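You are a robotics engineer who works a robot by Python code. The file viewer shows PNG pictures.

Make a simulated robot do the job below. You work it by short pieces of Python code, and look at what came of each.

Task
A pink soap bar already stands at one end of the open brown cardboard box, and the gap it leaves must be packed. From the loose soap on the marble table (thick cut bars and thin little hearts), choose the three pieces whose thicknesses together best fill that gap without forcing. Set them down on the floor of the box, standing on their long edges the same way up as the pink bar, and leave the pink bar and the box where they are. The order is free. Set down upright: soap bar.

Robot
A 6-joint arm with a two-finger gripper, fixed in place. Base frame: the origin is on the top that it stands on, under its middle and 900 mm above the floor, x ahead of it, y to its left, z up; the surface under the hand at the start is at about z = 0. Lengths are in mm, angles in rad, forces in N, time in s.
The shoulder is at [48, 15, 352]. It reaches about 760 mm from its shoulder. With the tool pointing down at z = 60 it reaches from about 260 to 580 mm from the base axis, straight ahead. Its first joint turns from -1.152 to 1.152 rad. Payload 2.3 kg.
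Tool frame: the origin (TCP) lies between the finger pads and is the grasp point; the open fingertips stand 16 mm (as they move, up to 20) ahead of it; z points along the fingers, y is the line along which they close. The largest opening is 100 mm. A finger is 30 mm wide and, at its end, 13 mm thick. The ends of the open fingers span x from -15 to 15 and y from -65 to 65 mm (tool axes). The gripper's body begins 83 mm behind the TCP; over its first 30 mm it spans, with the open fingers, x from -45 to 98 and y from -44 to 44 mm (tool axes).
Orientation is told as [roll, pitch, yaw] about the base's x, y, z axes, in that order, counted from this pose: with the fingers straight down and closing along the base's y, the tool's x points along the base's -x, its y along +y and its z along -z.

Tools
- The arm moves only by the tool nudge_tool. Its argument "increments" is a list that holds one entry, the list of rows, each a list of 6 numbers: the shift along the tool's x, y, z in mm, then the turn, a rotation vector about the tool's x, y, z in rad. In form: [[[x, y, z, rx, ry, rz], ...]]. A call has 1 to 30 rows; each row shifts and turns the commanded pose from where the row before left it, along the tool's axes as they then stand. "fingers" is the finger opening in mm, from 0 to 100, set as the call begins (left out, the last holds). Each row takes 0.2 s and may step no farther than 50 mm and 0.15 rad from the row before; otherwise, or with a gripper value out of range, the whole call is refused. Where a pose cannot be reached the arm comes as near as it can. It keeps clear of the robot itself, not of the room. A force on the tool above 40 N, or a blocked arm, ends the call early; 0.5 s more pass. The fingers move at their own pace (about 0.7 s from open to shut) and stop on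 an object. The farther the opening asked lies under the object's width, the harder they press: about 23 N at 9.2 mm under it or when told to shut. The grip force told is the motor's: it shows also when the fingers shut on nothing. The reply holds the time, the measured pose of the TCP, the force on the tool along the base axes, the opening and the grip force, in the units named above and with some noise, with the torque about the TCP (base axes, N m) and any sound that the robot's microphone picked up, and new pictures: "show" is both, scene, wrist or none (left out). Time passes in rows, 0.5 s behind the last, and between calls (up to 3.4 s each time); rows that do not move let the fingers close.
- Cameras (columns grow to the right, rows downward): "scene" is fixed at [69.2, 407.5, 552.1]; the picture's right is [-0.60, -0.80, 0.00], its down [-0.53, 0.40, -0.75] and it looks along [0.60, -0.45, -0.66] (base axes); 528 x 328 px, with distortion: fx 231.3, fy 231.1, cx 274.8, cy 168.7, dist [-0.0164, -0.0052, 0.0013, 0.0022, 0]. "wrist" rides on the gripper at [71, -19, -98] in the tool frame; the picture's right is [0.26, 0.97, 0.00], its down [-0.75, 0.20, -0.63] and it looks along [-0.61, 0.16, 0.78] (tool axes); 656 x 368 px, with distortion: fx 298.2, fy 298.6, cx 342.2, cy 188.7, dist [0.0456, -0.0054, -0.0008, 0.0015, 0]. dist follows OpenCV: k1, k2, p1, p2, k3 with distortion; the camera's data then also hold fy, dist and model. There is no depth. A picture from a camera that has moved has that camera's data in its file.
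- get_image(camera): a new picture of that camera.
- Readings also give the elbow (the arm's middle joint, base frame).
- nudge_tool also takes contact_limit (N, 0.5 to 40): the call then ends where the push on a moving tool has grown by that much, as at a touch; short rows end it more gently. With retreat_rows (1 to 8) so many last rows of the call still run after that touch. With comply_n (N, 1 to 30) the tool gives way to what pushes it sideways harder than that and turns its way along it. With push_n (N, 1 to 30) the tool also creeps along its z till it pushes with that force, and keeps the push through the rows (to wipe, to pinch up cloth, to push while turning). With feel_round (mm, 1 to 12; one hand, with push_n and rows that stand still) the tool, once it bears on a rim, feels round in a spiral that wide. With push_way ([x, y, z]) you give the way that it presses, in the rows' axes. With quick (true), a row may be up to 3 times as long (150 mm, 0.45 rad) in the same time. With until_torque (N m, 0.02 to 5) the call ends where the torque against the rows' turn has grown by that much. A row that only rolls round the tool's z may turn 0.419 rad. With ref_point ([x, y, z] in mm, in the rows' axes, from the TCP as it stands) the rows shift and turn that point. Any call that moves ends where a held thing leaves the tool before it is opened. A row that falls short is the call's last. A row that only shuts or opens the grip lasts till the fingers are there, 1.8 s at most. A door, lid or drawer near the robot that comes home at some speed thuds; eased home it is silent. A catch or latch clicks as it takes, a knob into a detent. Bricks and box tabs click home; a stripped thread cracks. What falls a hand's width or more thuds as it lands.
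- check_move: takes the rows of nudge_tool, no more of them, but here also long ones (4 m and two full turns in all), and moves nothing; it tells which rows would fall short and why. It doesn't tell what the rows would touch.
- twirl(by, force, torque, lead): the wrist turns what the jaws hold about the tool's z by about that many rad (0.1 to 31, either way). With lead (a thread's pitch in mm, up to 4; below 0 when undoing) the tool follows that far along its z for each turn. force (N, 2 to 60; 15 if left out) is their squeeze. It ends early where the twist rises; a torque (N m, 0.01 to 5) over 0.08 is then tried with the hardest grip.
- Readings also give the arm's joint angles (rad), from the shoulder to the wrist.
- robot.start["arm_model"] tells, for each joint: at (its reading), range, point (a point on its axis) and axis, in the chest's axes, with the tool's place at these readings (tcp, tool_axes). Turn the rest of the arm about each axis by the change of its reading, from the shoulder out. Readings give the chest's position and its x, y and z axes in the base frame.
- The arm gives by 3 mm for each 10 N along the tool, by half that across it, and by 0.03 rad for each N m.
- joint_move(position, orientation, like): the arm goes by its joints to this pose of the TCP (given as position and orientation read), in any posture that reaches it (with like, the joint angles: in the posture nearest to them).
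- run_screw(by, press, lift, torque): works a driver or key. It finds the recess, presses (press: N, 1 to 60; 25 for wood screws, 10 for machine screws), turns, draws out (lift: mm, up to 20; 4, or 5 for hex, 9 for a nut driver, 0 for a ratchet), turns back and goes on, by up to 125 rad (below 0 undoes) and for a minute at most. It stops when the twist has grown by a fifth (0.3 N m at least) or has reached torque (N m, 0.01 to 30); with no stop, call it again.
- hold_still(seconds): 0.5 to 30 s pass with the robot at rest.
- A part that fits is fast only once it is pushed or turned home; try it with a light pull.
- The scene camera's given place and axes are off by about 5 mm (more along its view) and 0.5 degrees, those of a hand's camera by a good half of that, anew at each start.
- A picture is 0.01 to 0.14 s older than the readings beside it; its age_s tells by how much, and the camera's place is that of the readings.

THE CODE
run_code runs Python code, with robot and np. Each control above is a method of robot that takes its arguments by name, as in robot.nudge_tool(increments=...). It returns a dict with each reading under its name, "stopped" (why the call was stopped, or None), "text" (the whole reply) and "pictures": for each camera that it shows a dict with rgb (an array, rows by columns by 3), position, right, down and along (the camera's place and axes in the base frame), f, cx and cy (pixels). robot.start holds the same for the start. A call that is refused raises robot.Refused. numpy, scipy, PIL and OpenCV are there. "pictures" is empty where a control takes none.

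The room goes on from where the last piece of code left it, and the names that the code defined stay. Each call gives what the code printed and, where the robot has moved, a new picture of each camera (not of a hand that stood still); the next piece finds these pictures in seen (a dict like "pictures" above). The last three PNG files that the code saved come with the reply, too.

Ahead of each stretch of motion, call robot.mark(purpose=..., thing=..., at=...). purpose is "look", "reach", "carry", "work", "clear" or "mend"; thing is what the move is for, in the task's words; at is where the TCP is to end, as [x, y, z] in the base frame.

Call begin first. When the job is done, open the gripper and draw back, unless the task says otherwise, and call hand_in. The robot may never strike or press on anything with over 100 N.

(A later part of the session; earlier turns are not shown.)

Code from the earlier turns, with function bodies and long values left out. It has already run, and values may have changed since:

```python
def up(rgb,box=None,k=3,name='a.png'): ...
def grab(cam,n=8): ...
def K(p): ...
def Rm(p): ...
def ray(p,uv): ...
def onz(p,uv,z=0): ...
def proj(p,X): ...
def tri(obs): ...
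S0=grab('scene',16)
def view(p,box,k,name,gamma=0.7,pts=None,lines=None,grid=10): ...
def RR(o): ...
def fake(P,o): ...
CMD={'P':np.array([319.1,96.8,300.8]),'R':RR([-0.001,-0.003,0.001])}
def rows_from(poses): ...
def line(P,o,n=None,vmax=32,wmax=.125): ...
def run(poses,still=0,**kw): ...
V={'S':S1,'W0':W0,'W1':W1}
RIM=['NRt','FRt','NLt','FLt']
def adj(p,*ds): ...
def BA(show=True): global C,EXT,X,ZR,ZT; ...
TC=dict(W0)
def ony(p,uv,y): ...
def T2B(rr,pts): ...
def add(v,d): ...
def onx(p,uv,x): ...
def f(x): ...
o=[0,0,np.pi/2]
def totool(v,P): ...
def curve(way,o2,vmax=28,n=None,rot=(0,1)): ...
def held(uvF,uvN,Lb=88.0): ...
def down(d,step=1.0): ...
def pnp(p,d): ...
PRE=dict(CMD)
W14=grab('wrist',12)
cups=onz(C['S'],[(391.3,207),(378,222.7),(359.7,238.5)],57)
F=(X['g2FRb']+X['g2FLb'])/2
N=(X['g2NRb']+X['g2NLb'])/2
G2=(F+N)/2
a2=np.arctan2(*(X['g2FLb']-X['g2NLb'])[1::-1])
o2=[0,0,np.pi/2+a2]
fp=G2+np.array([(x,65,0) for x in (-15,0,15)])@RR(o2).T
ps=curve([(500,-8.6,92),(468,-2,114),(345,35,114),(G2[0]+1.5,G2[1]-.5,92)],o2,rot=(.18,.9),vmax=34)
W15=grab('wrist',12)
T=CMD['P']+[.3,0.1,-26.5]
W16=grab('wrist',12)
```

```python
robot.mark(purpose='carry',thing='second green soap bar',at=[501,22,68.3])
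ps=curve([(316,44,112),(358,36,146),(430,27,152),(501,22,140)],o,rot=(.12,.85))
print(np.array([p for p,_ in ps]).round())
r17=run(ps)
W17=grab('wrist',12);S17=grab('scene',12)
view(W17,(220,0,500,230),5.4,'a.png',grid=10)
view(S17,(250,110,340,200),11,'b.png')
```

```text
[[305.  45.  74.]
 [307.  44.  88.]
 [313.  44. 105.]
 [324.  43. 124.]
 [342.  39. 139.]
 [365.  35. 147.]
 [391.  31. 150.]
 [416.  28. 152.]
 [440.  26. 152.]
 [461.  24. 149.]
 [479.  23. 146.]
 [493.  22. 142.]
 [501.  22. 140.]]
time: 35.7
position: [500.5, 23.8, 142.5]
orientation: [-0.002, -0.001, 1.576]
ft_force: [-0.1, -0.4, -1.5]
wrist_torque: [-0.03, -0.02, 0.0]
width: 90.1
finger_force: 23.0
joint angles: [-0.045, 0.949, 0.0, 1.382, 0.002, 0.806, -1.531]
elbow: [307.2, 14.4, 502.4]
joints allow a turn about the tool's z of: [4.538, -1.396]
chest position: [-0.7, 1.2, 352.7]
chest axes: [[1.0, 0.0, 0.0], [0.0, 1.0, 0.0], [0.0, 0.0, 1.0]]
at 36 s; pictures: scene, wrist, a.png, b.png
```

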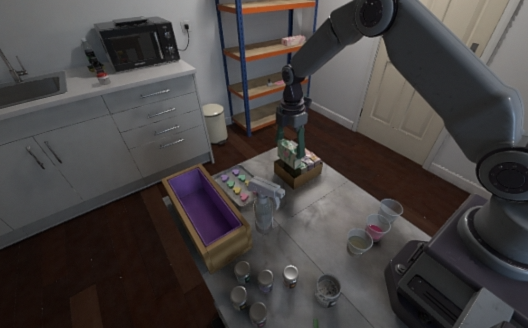

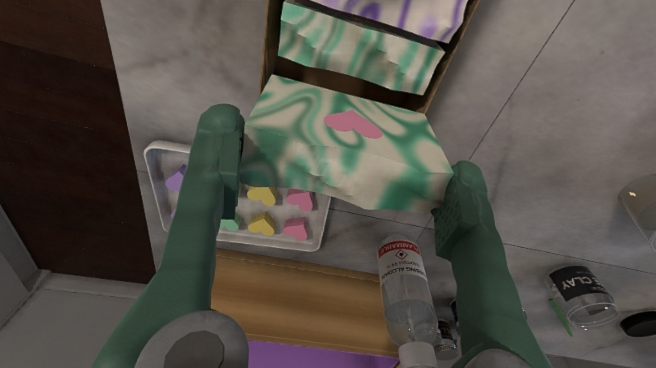

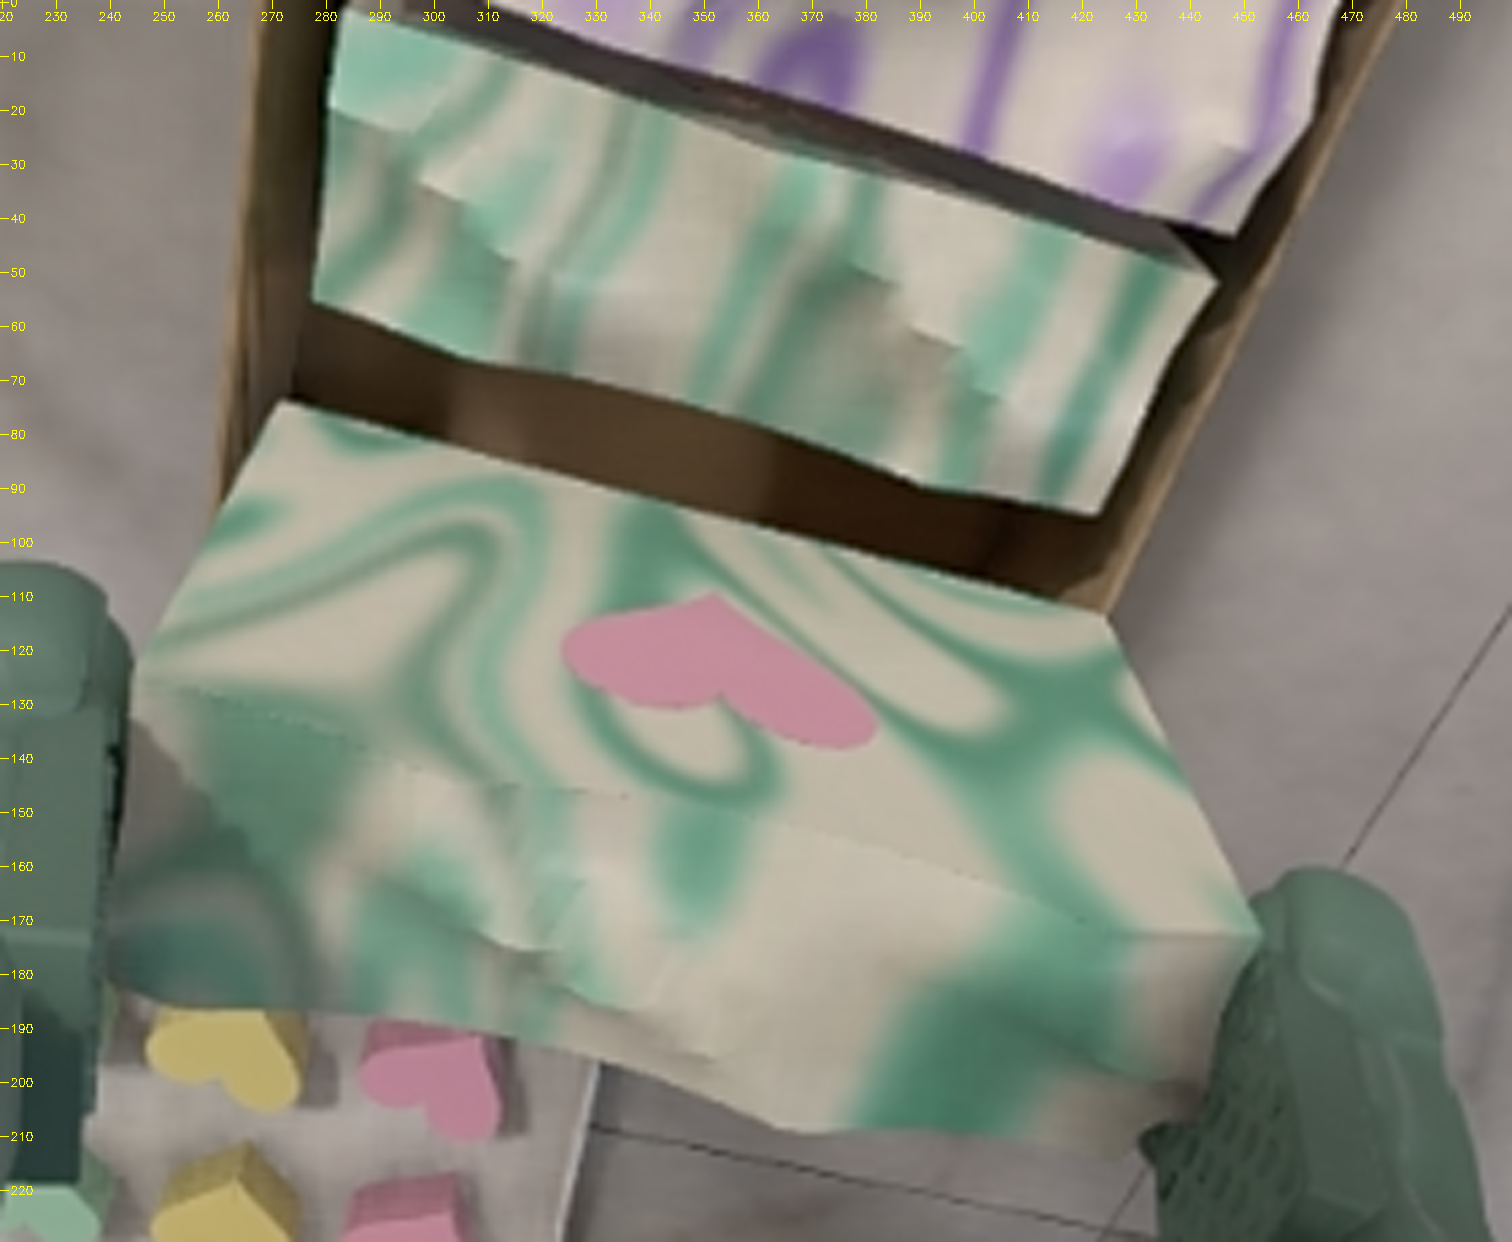

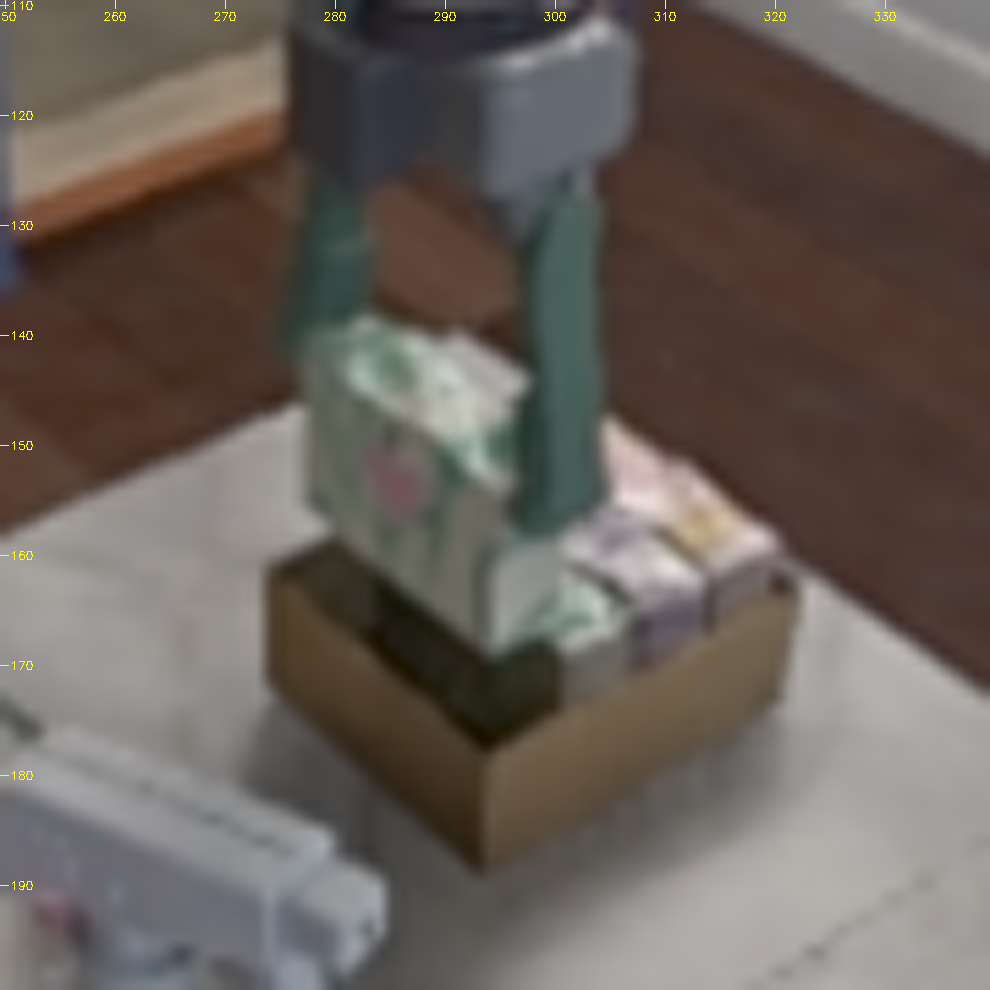

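```python
V['W14']=W14;V['W17']=W17
add('W14',{'kNRt':(502.5,94.8),'kFRt':(250.2,25),'NRt':(411.3,248.7),'PFLt':(248.5,40.3),'PFRt':(246,113.3),'PNLt':(495.7,105),'PNRt':(460.3,164.5),
 'GFLt':(243,124.5),'GFRt':(241.3,176.3),'GNLt':(456.2,175.5),'GNRt':(427.3,212.5)})
add('W17',{'PNRt':(448.3,43.7),'GFLt':(283,1),'GFRt':(277.2,55.2),'GNLt':(445.7,52),'GNRt':(423,95.3)})
BA(False);c=adj(TC,EXT)
for n in ('PNRt','GFLt','GFRt','GNLt','GNRt','NRt','FRt','NRb'): print(n,X[n],totool('W17',X[n]))
print(held((271.3,73.3),(424.6,113.8)))
```

```text
cost 53.91577081000974 scene [ 3.83  1.3  -8.58] [-2.18 -1.63  2.57] ext [-1.13 -2.57 -2.31] [-1.09 -3.17  0.99] zt 1.8377197609082172 2.43165738380067 rim 51.37309944262489 2.4225355008772342
W0 [ 0.05 -0.06 -0.08] [-0.11 -0.75 -0.29]
W1 [ 0.07  0.14 -0.19] [-1.05 -0.03  0.75]
W2 [ 0.86 -0.09  0.43] [ 2.   -0.02  0.1 ]
W3 [-0.36 -0.06 -0.  ] [ 0.05 -0.95  0.74]
W6 [-0.11 -0.37 -0.02] [-0.2  -0.75  0.4 ]
W7 [-0.27 -0.05 -0.08] [ 0.14 -0.56  0.67]
W10 [-1.13 -0.15 -0.52] [ 0.39 -0.7  -1.05]
W9 [ 0.6   0.51 -0.1 ] [-1.34  1.42 -1.09]
W12 [0.21 0.15 0.66] [-1.25  0.33  0.41]
W14 [-0.27 -0.15 -0.54] [ 1.2   0.16 -0.14]
W17 [ 0.16 -0.07  0.37] [-0.27  0.54 -0.08]
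PNRt [455.82 -26.    64.05] [47.67 44.11 77.01]
GFLt [544.24 -22.43  65.02] [ 44.47 -44.33  76.38]
GFRt [544.13   3.71  63.64] [ 18.33 -44.32  77.86]
GNLt [456.45 -22.35  67.04] [44.01 43.46 74.03]
GNRt [456.38   3.7   63.04] [17.98 43.43 78.13]
NRt [445.43  43.23  51.35] [-21.55  54.26  89.92]
FRt [554.37  42.92  51.33] [-20.79 -54.67  90.35]
NRb [445.57  43.09   1.92] [-21.23  54.31 139.36]
[[ 13.19 -44.48  63.2 ]
 [ 12.92  43.5   63.2 ]]
at 36 s; pictures: none, as the robot has not moved
```

```python
robot.mark(purpose='carry',thing='second green soap bar',at=[501,21.7,68])
run(line([501,21.7,74],o,n=6))
PRE=dict(CMD)
r18=run(down(10),contact_limit=2.5)
W18=grab('wrist',12)
view(W18,(180,0,540,290),4.2,'a.png',grid=20)
```

```text
time: 37.2
position: [500.6, 24.6, 74.3]
orientation: [-0.002, -0.001, 1.576]
ft_force: [0.1, -0.5, -1.7]
wrist_torque: [0.01, 0.0, -0.01]
width: 90.1
finger_force: 22.7
joint angles: [-0.047, 1.11, 0.0, 1.354, 0.002, 0.675, -1.531]
elbow: [326.9, 17.6, 461.2]
joints allow a turn about the tool's z of: [4.538, -1.396]
chest position: [-0.7, 1.2, 352.7]
chest axes: [[1.0, 0.0, 0.0], [0.0, 1.0, 0.0], [0.0, 0.0, 1.0]]
time: 39.4
position: [501.4, 22.0, 68.0]
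orientation: [-0.002, 0.0, 1.571]
ft_force: [1.1, 0.2, 0.8]
wrist_torque: [-0.05, 0.0, -0.01]
width: 90.1
finger_force: 22.8
joint angles: [-0.045, 1.131, 0.0, 1.337, 0.0, 0.672, -1.525]
elbow: [329.1, 13.2, 452.6]
joints allow a turn about the tool's z of: [4.538, -1.396]
chest position: [-0.7, 1.2, 352.7]
chest axes: [[1.0, 0.0, 0.0], [0.0, 1.0, 0.0], [0.0, 0.0, 1.0]]
stopped in row 8: the force on the tool changed by as much as was asked; the commanded pose now lies on the row's line, as far along as the tool got
at 39 s; pictures: scene, wrist, a.png
```

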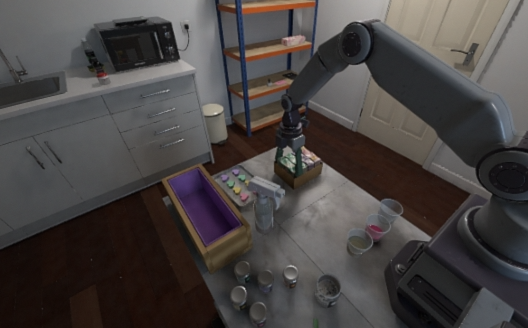

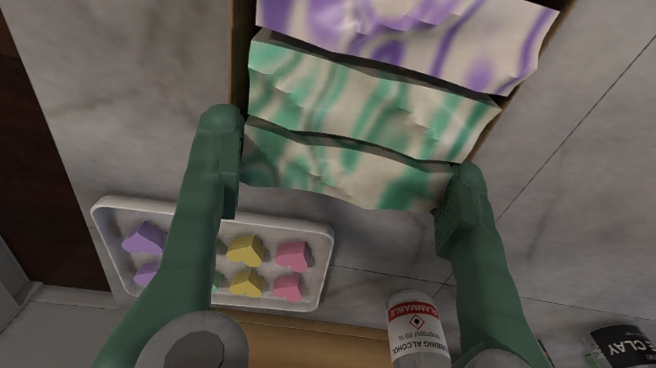

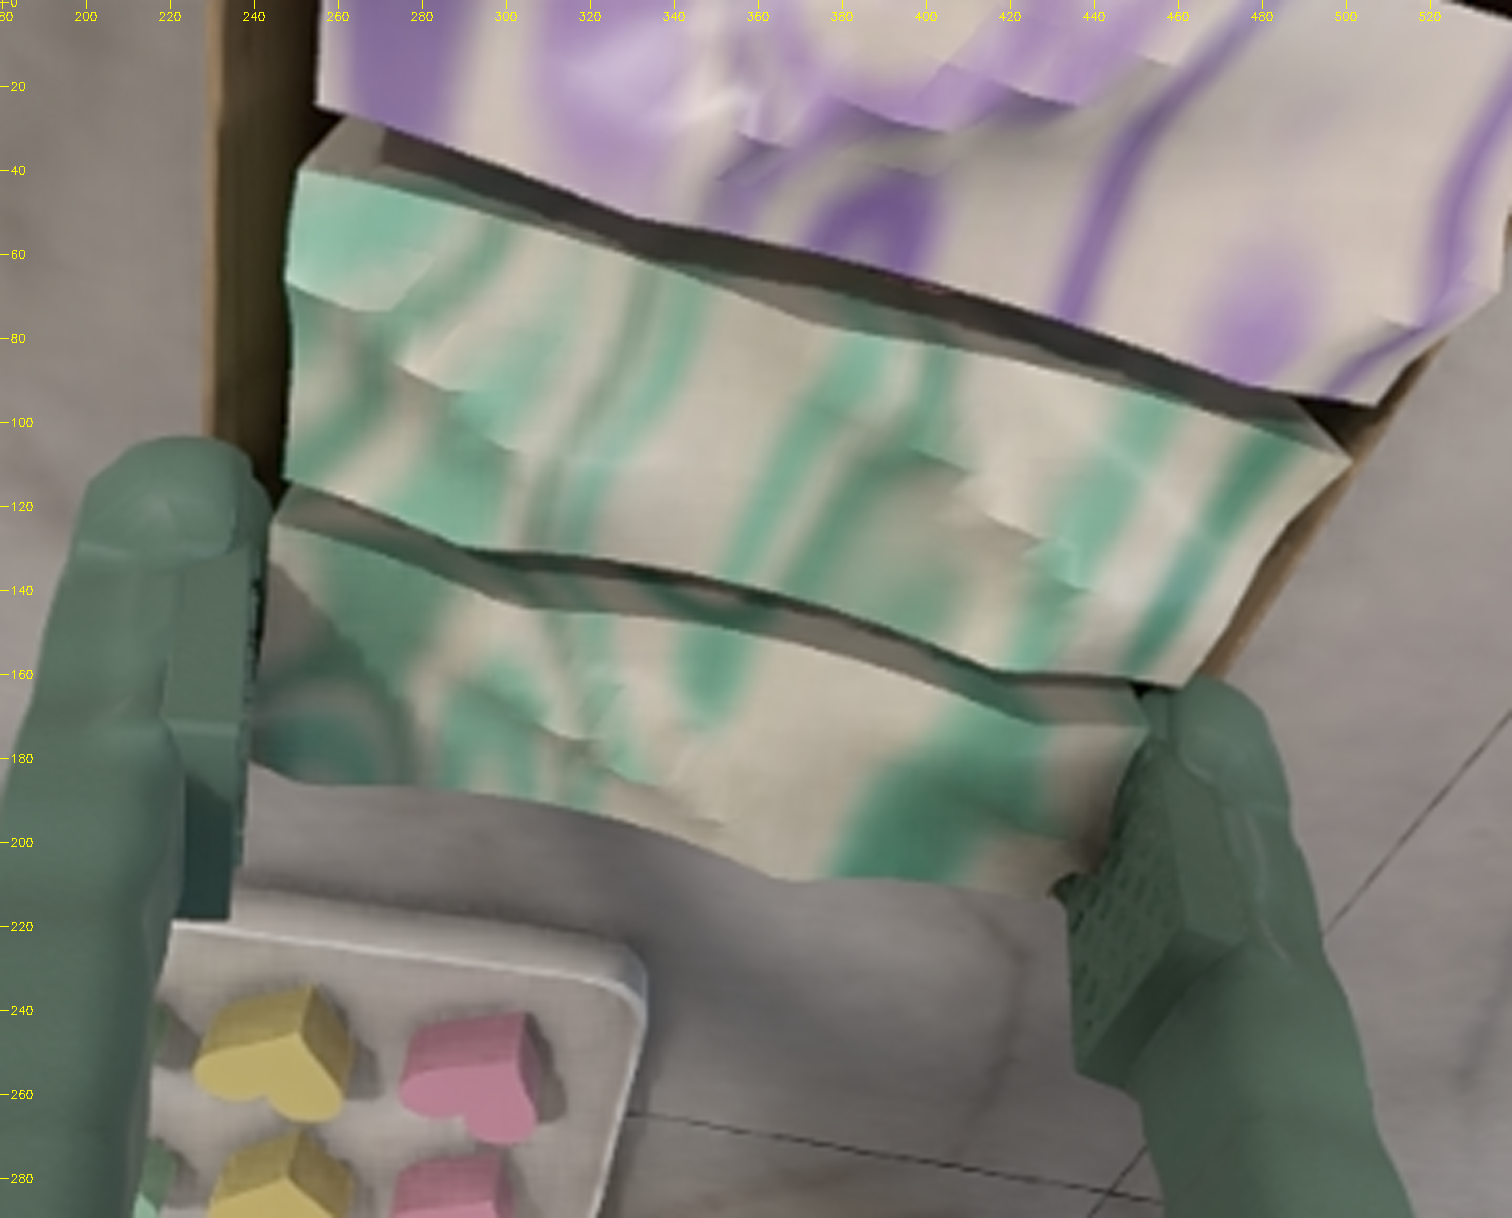

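```python
CMD['P']=np.array([PRE['P'][0],PRE['P'][1],67.8]);CMD['R']=PRE['R']
robot.mark(purpose='clear',thing='second green soap bar',at=[480,-45,200])
run([],still=1,fingers=97)
r19=run(curve([(500.5,21.3,100),(494,0,150),(480,-45,200)],o,vmax=34))
W19=grab('wrist',12);S19=grab('scene',12)
view(W19,(180,0,480,200),5,'a.png',grid=20,pts=proj(adj(W19,EXT),[X[n] for n in RIM+['kNLt','kFLt','kNRt','kFRt']]))
view(S19,(130,100,450,328),4.5,'b.png',grid=20)
view(S0,(130,100,450,328),4.5,'c.png',grid=20)
```

```text
time: 40.0
position: [501.3, 22.0, 68.0]
orientation: [0.0, 0.0, 1.571]
ft_force: [0.6, 0.5, 0.9]
mean force: [0.34, -0.04, -0.11]
wrist_torque: [0.04, 0.0, 0.02]
width: 96.7
finger_force: 0.0
joint angles: [-0.045, 1.131, 0.0, 1.337, 0.0, 0.672, -1.525]
elbow: [329.1, 13.2, 452.6]
joints allow a turn about the tool's z of: [4.538, -1.396]
chest position: [-0.7, 1.2, 352.7]
chest axes: [[1.0, 0.0, 0.0], [0.0, 1.0, 0.0], [0.0, 0.0, 1.0]]
time: 41.8
position: [479.3, -43.0, 197.6]
orientation: [-0.002, -0.002, 1.571]
ft_force: [-1.3, 0.7, 0.2]
wrist_torque: [0.0, 0.0, 0.02]
width: 96.7
finger_force: 0.1
joint angles: [0.093, 0.778, 0.0, 1.478, 0.002, 0.883, -1.663]
elbow: [271.5, -26.3, 543.0]
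joints allow a turn about the tool's z of: [4.538, -1.222]
chest position: [-0.7, 1.2, 352.7]
chest axes: [[1.0, 0.0, 0.0], [0.0, 1.0, 0.0], [0.0, 0.0, 1.0]]
at 42 s; pictures: scene, wrist, a.png, b.png, c.png
```

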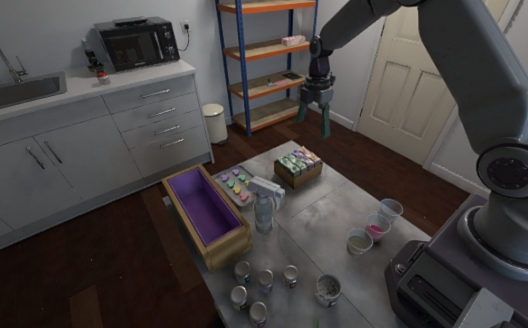

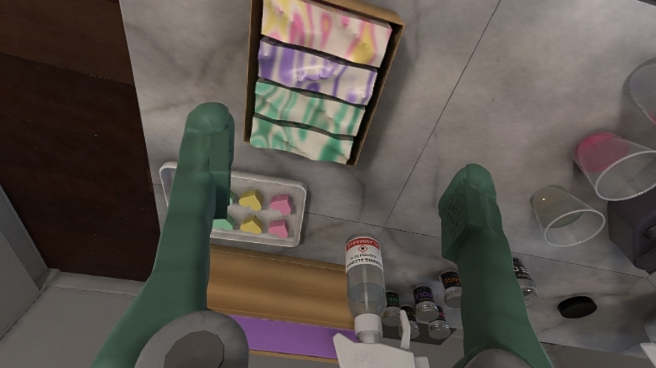

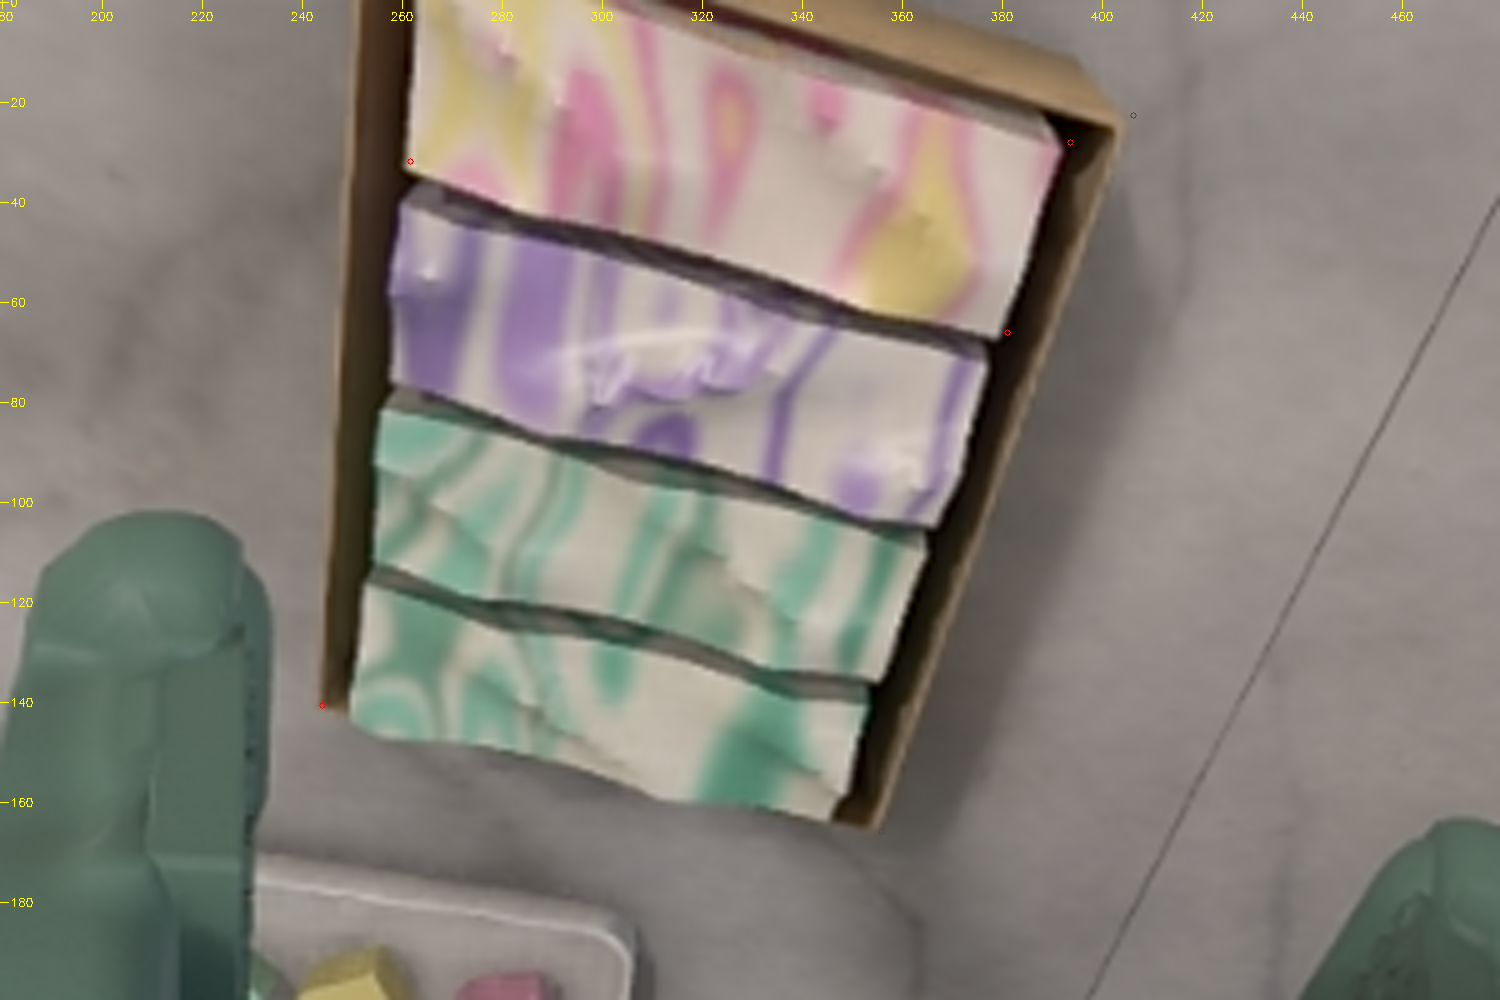

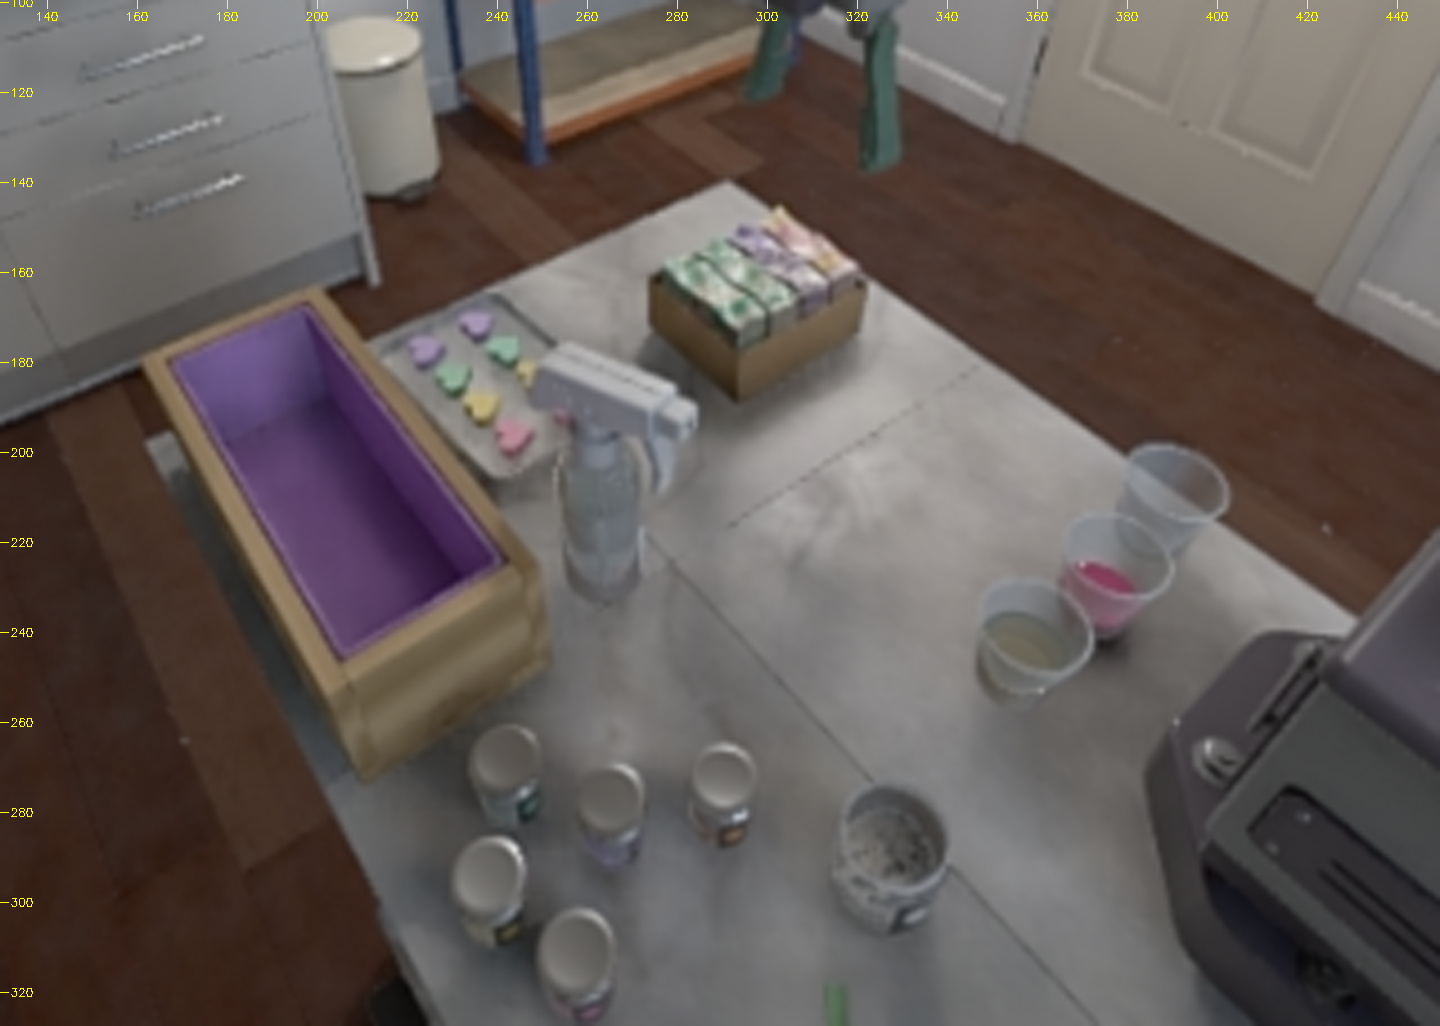

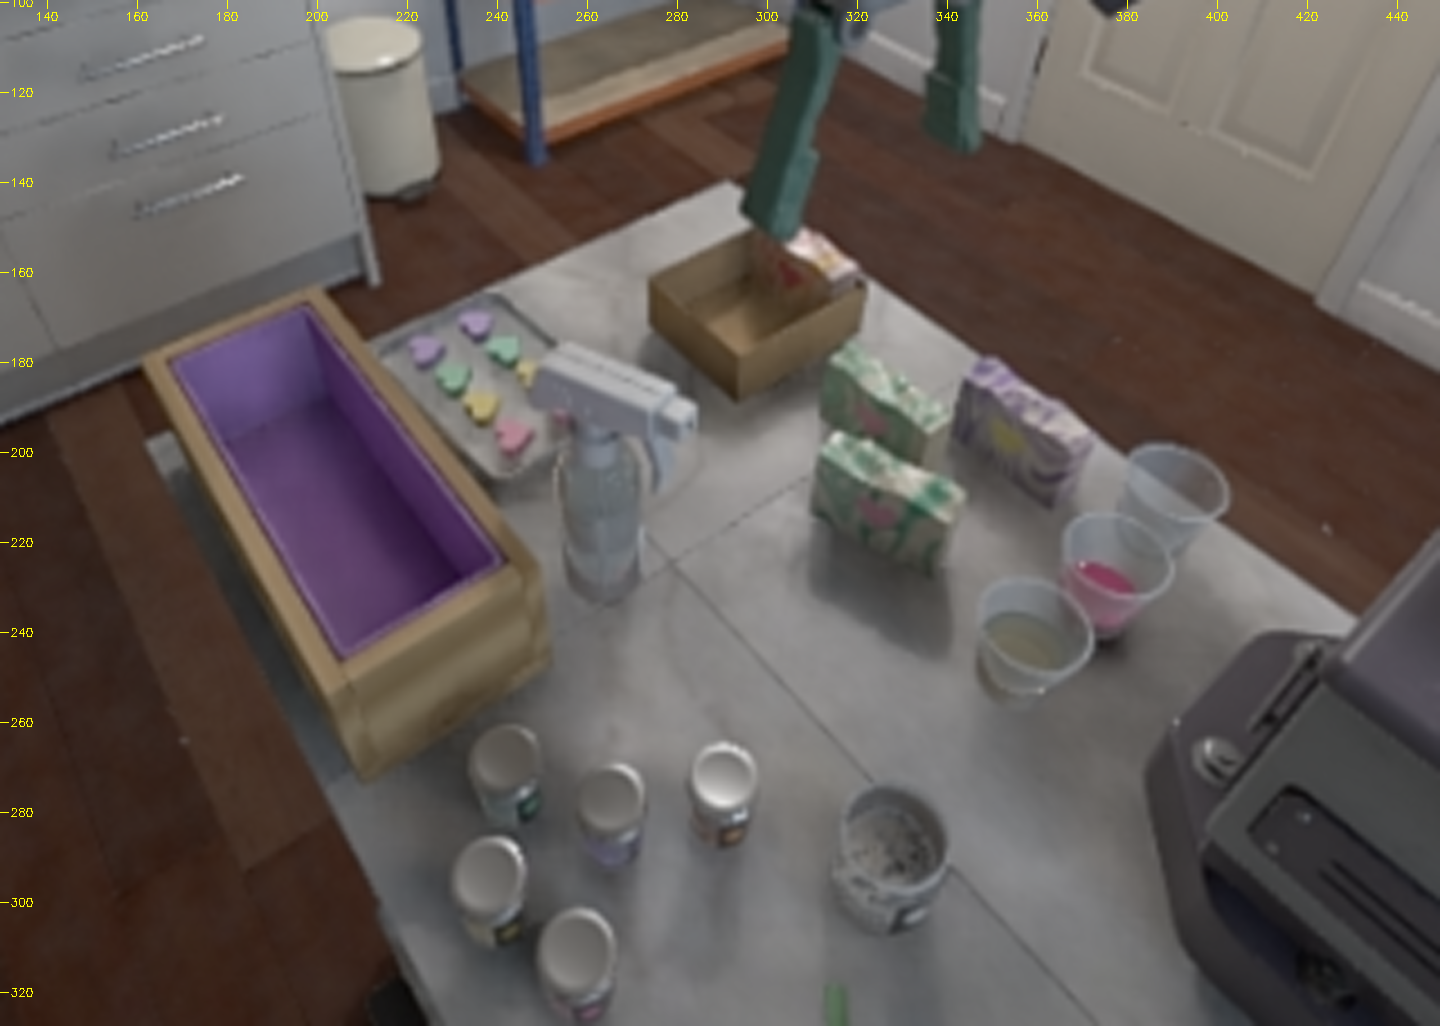

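Request:
hand_in()

```text
Handed in.
```

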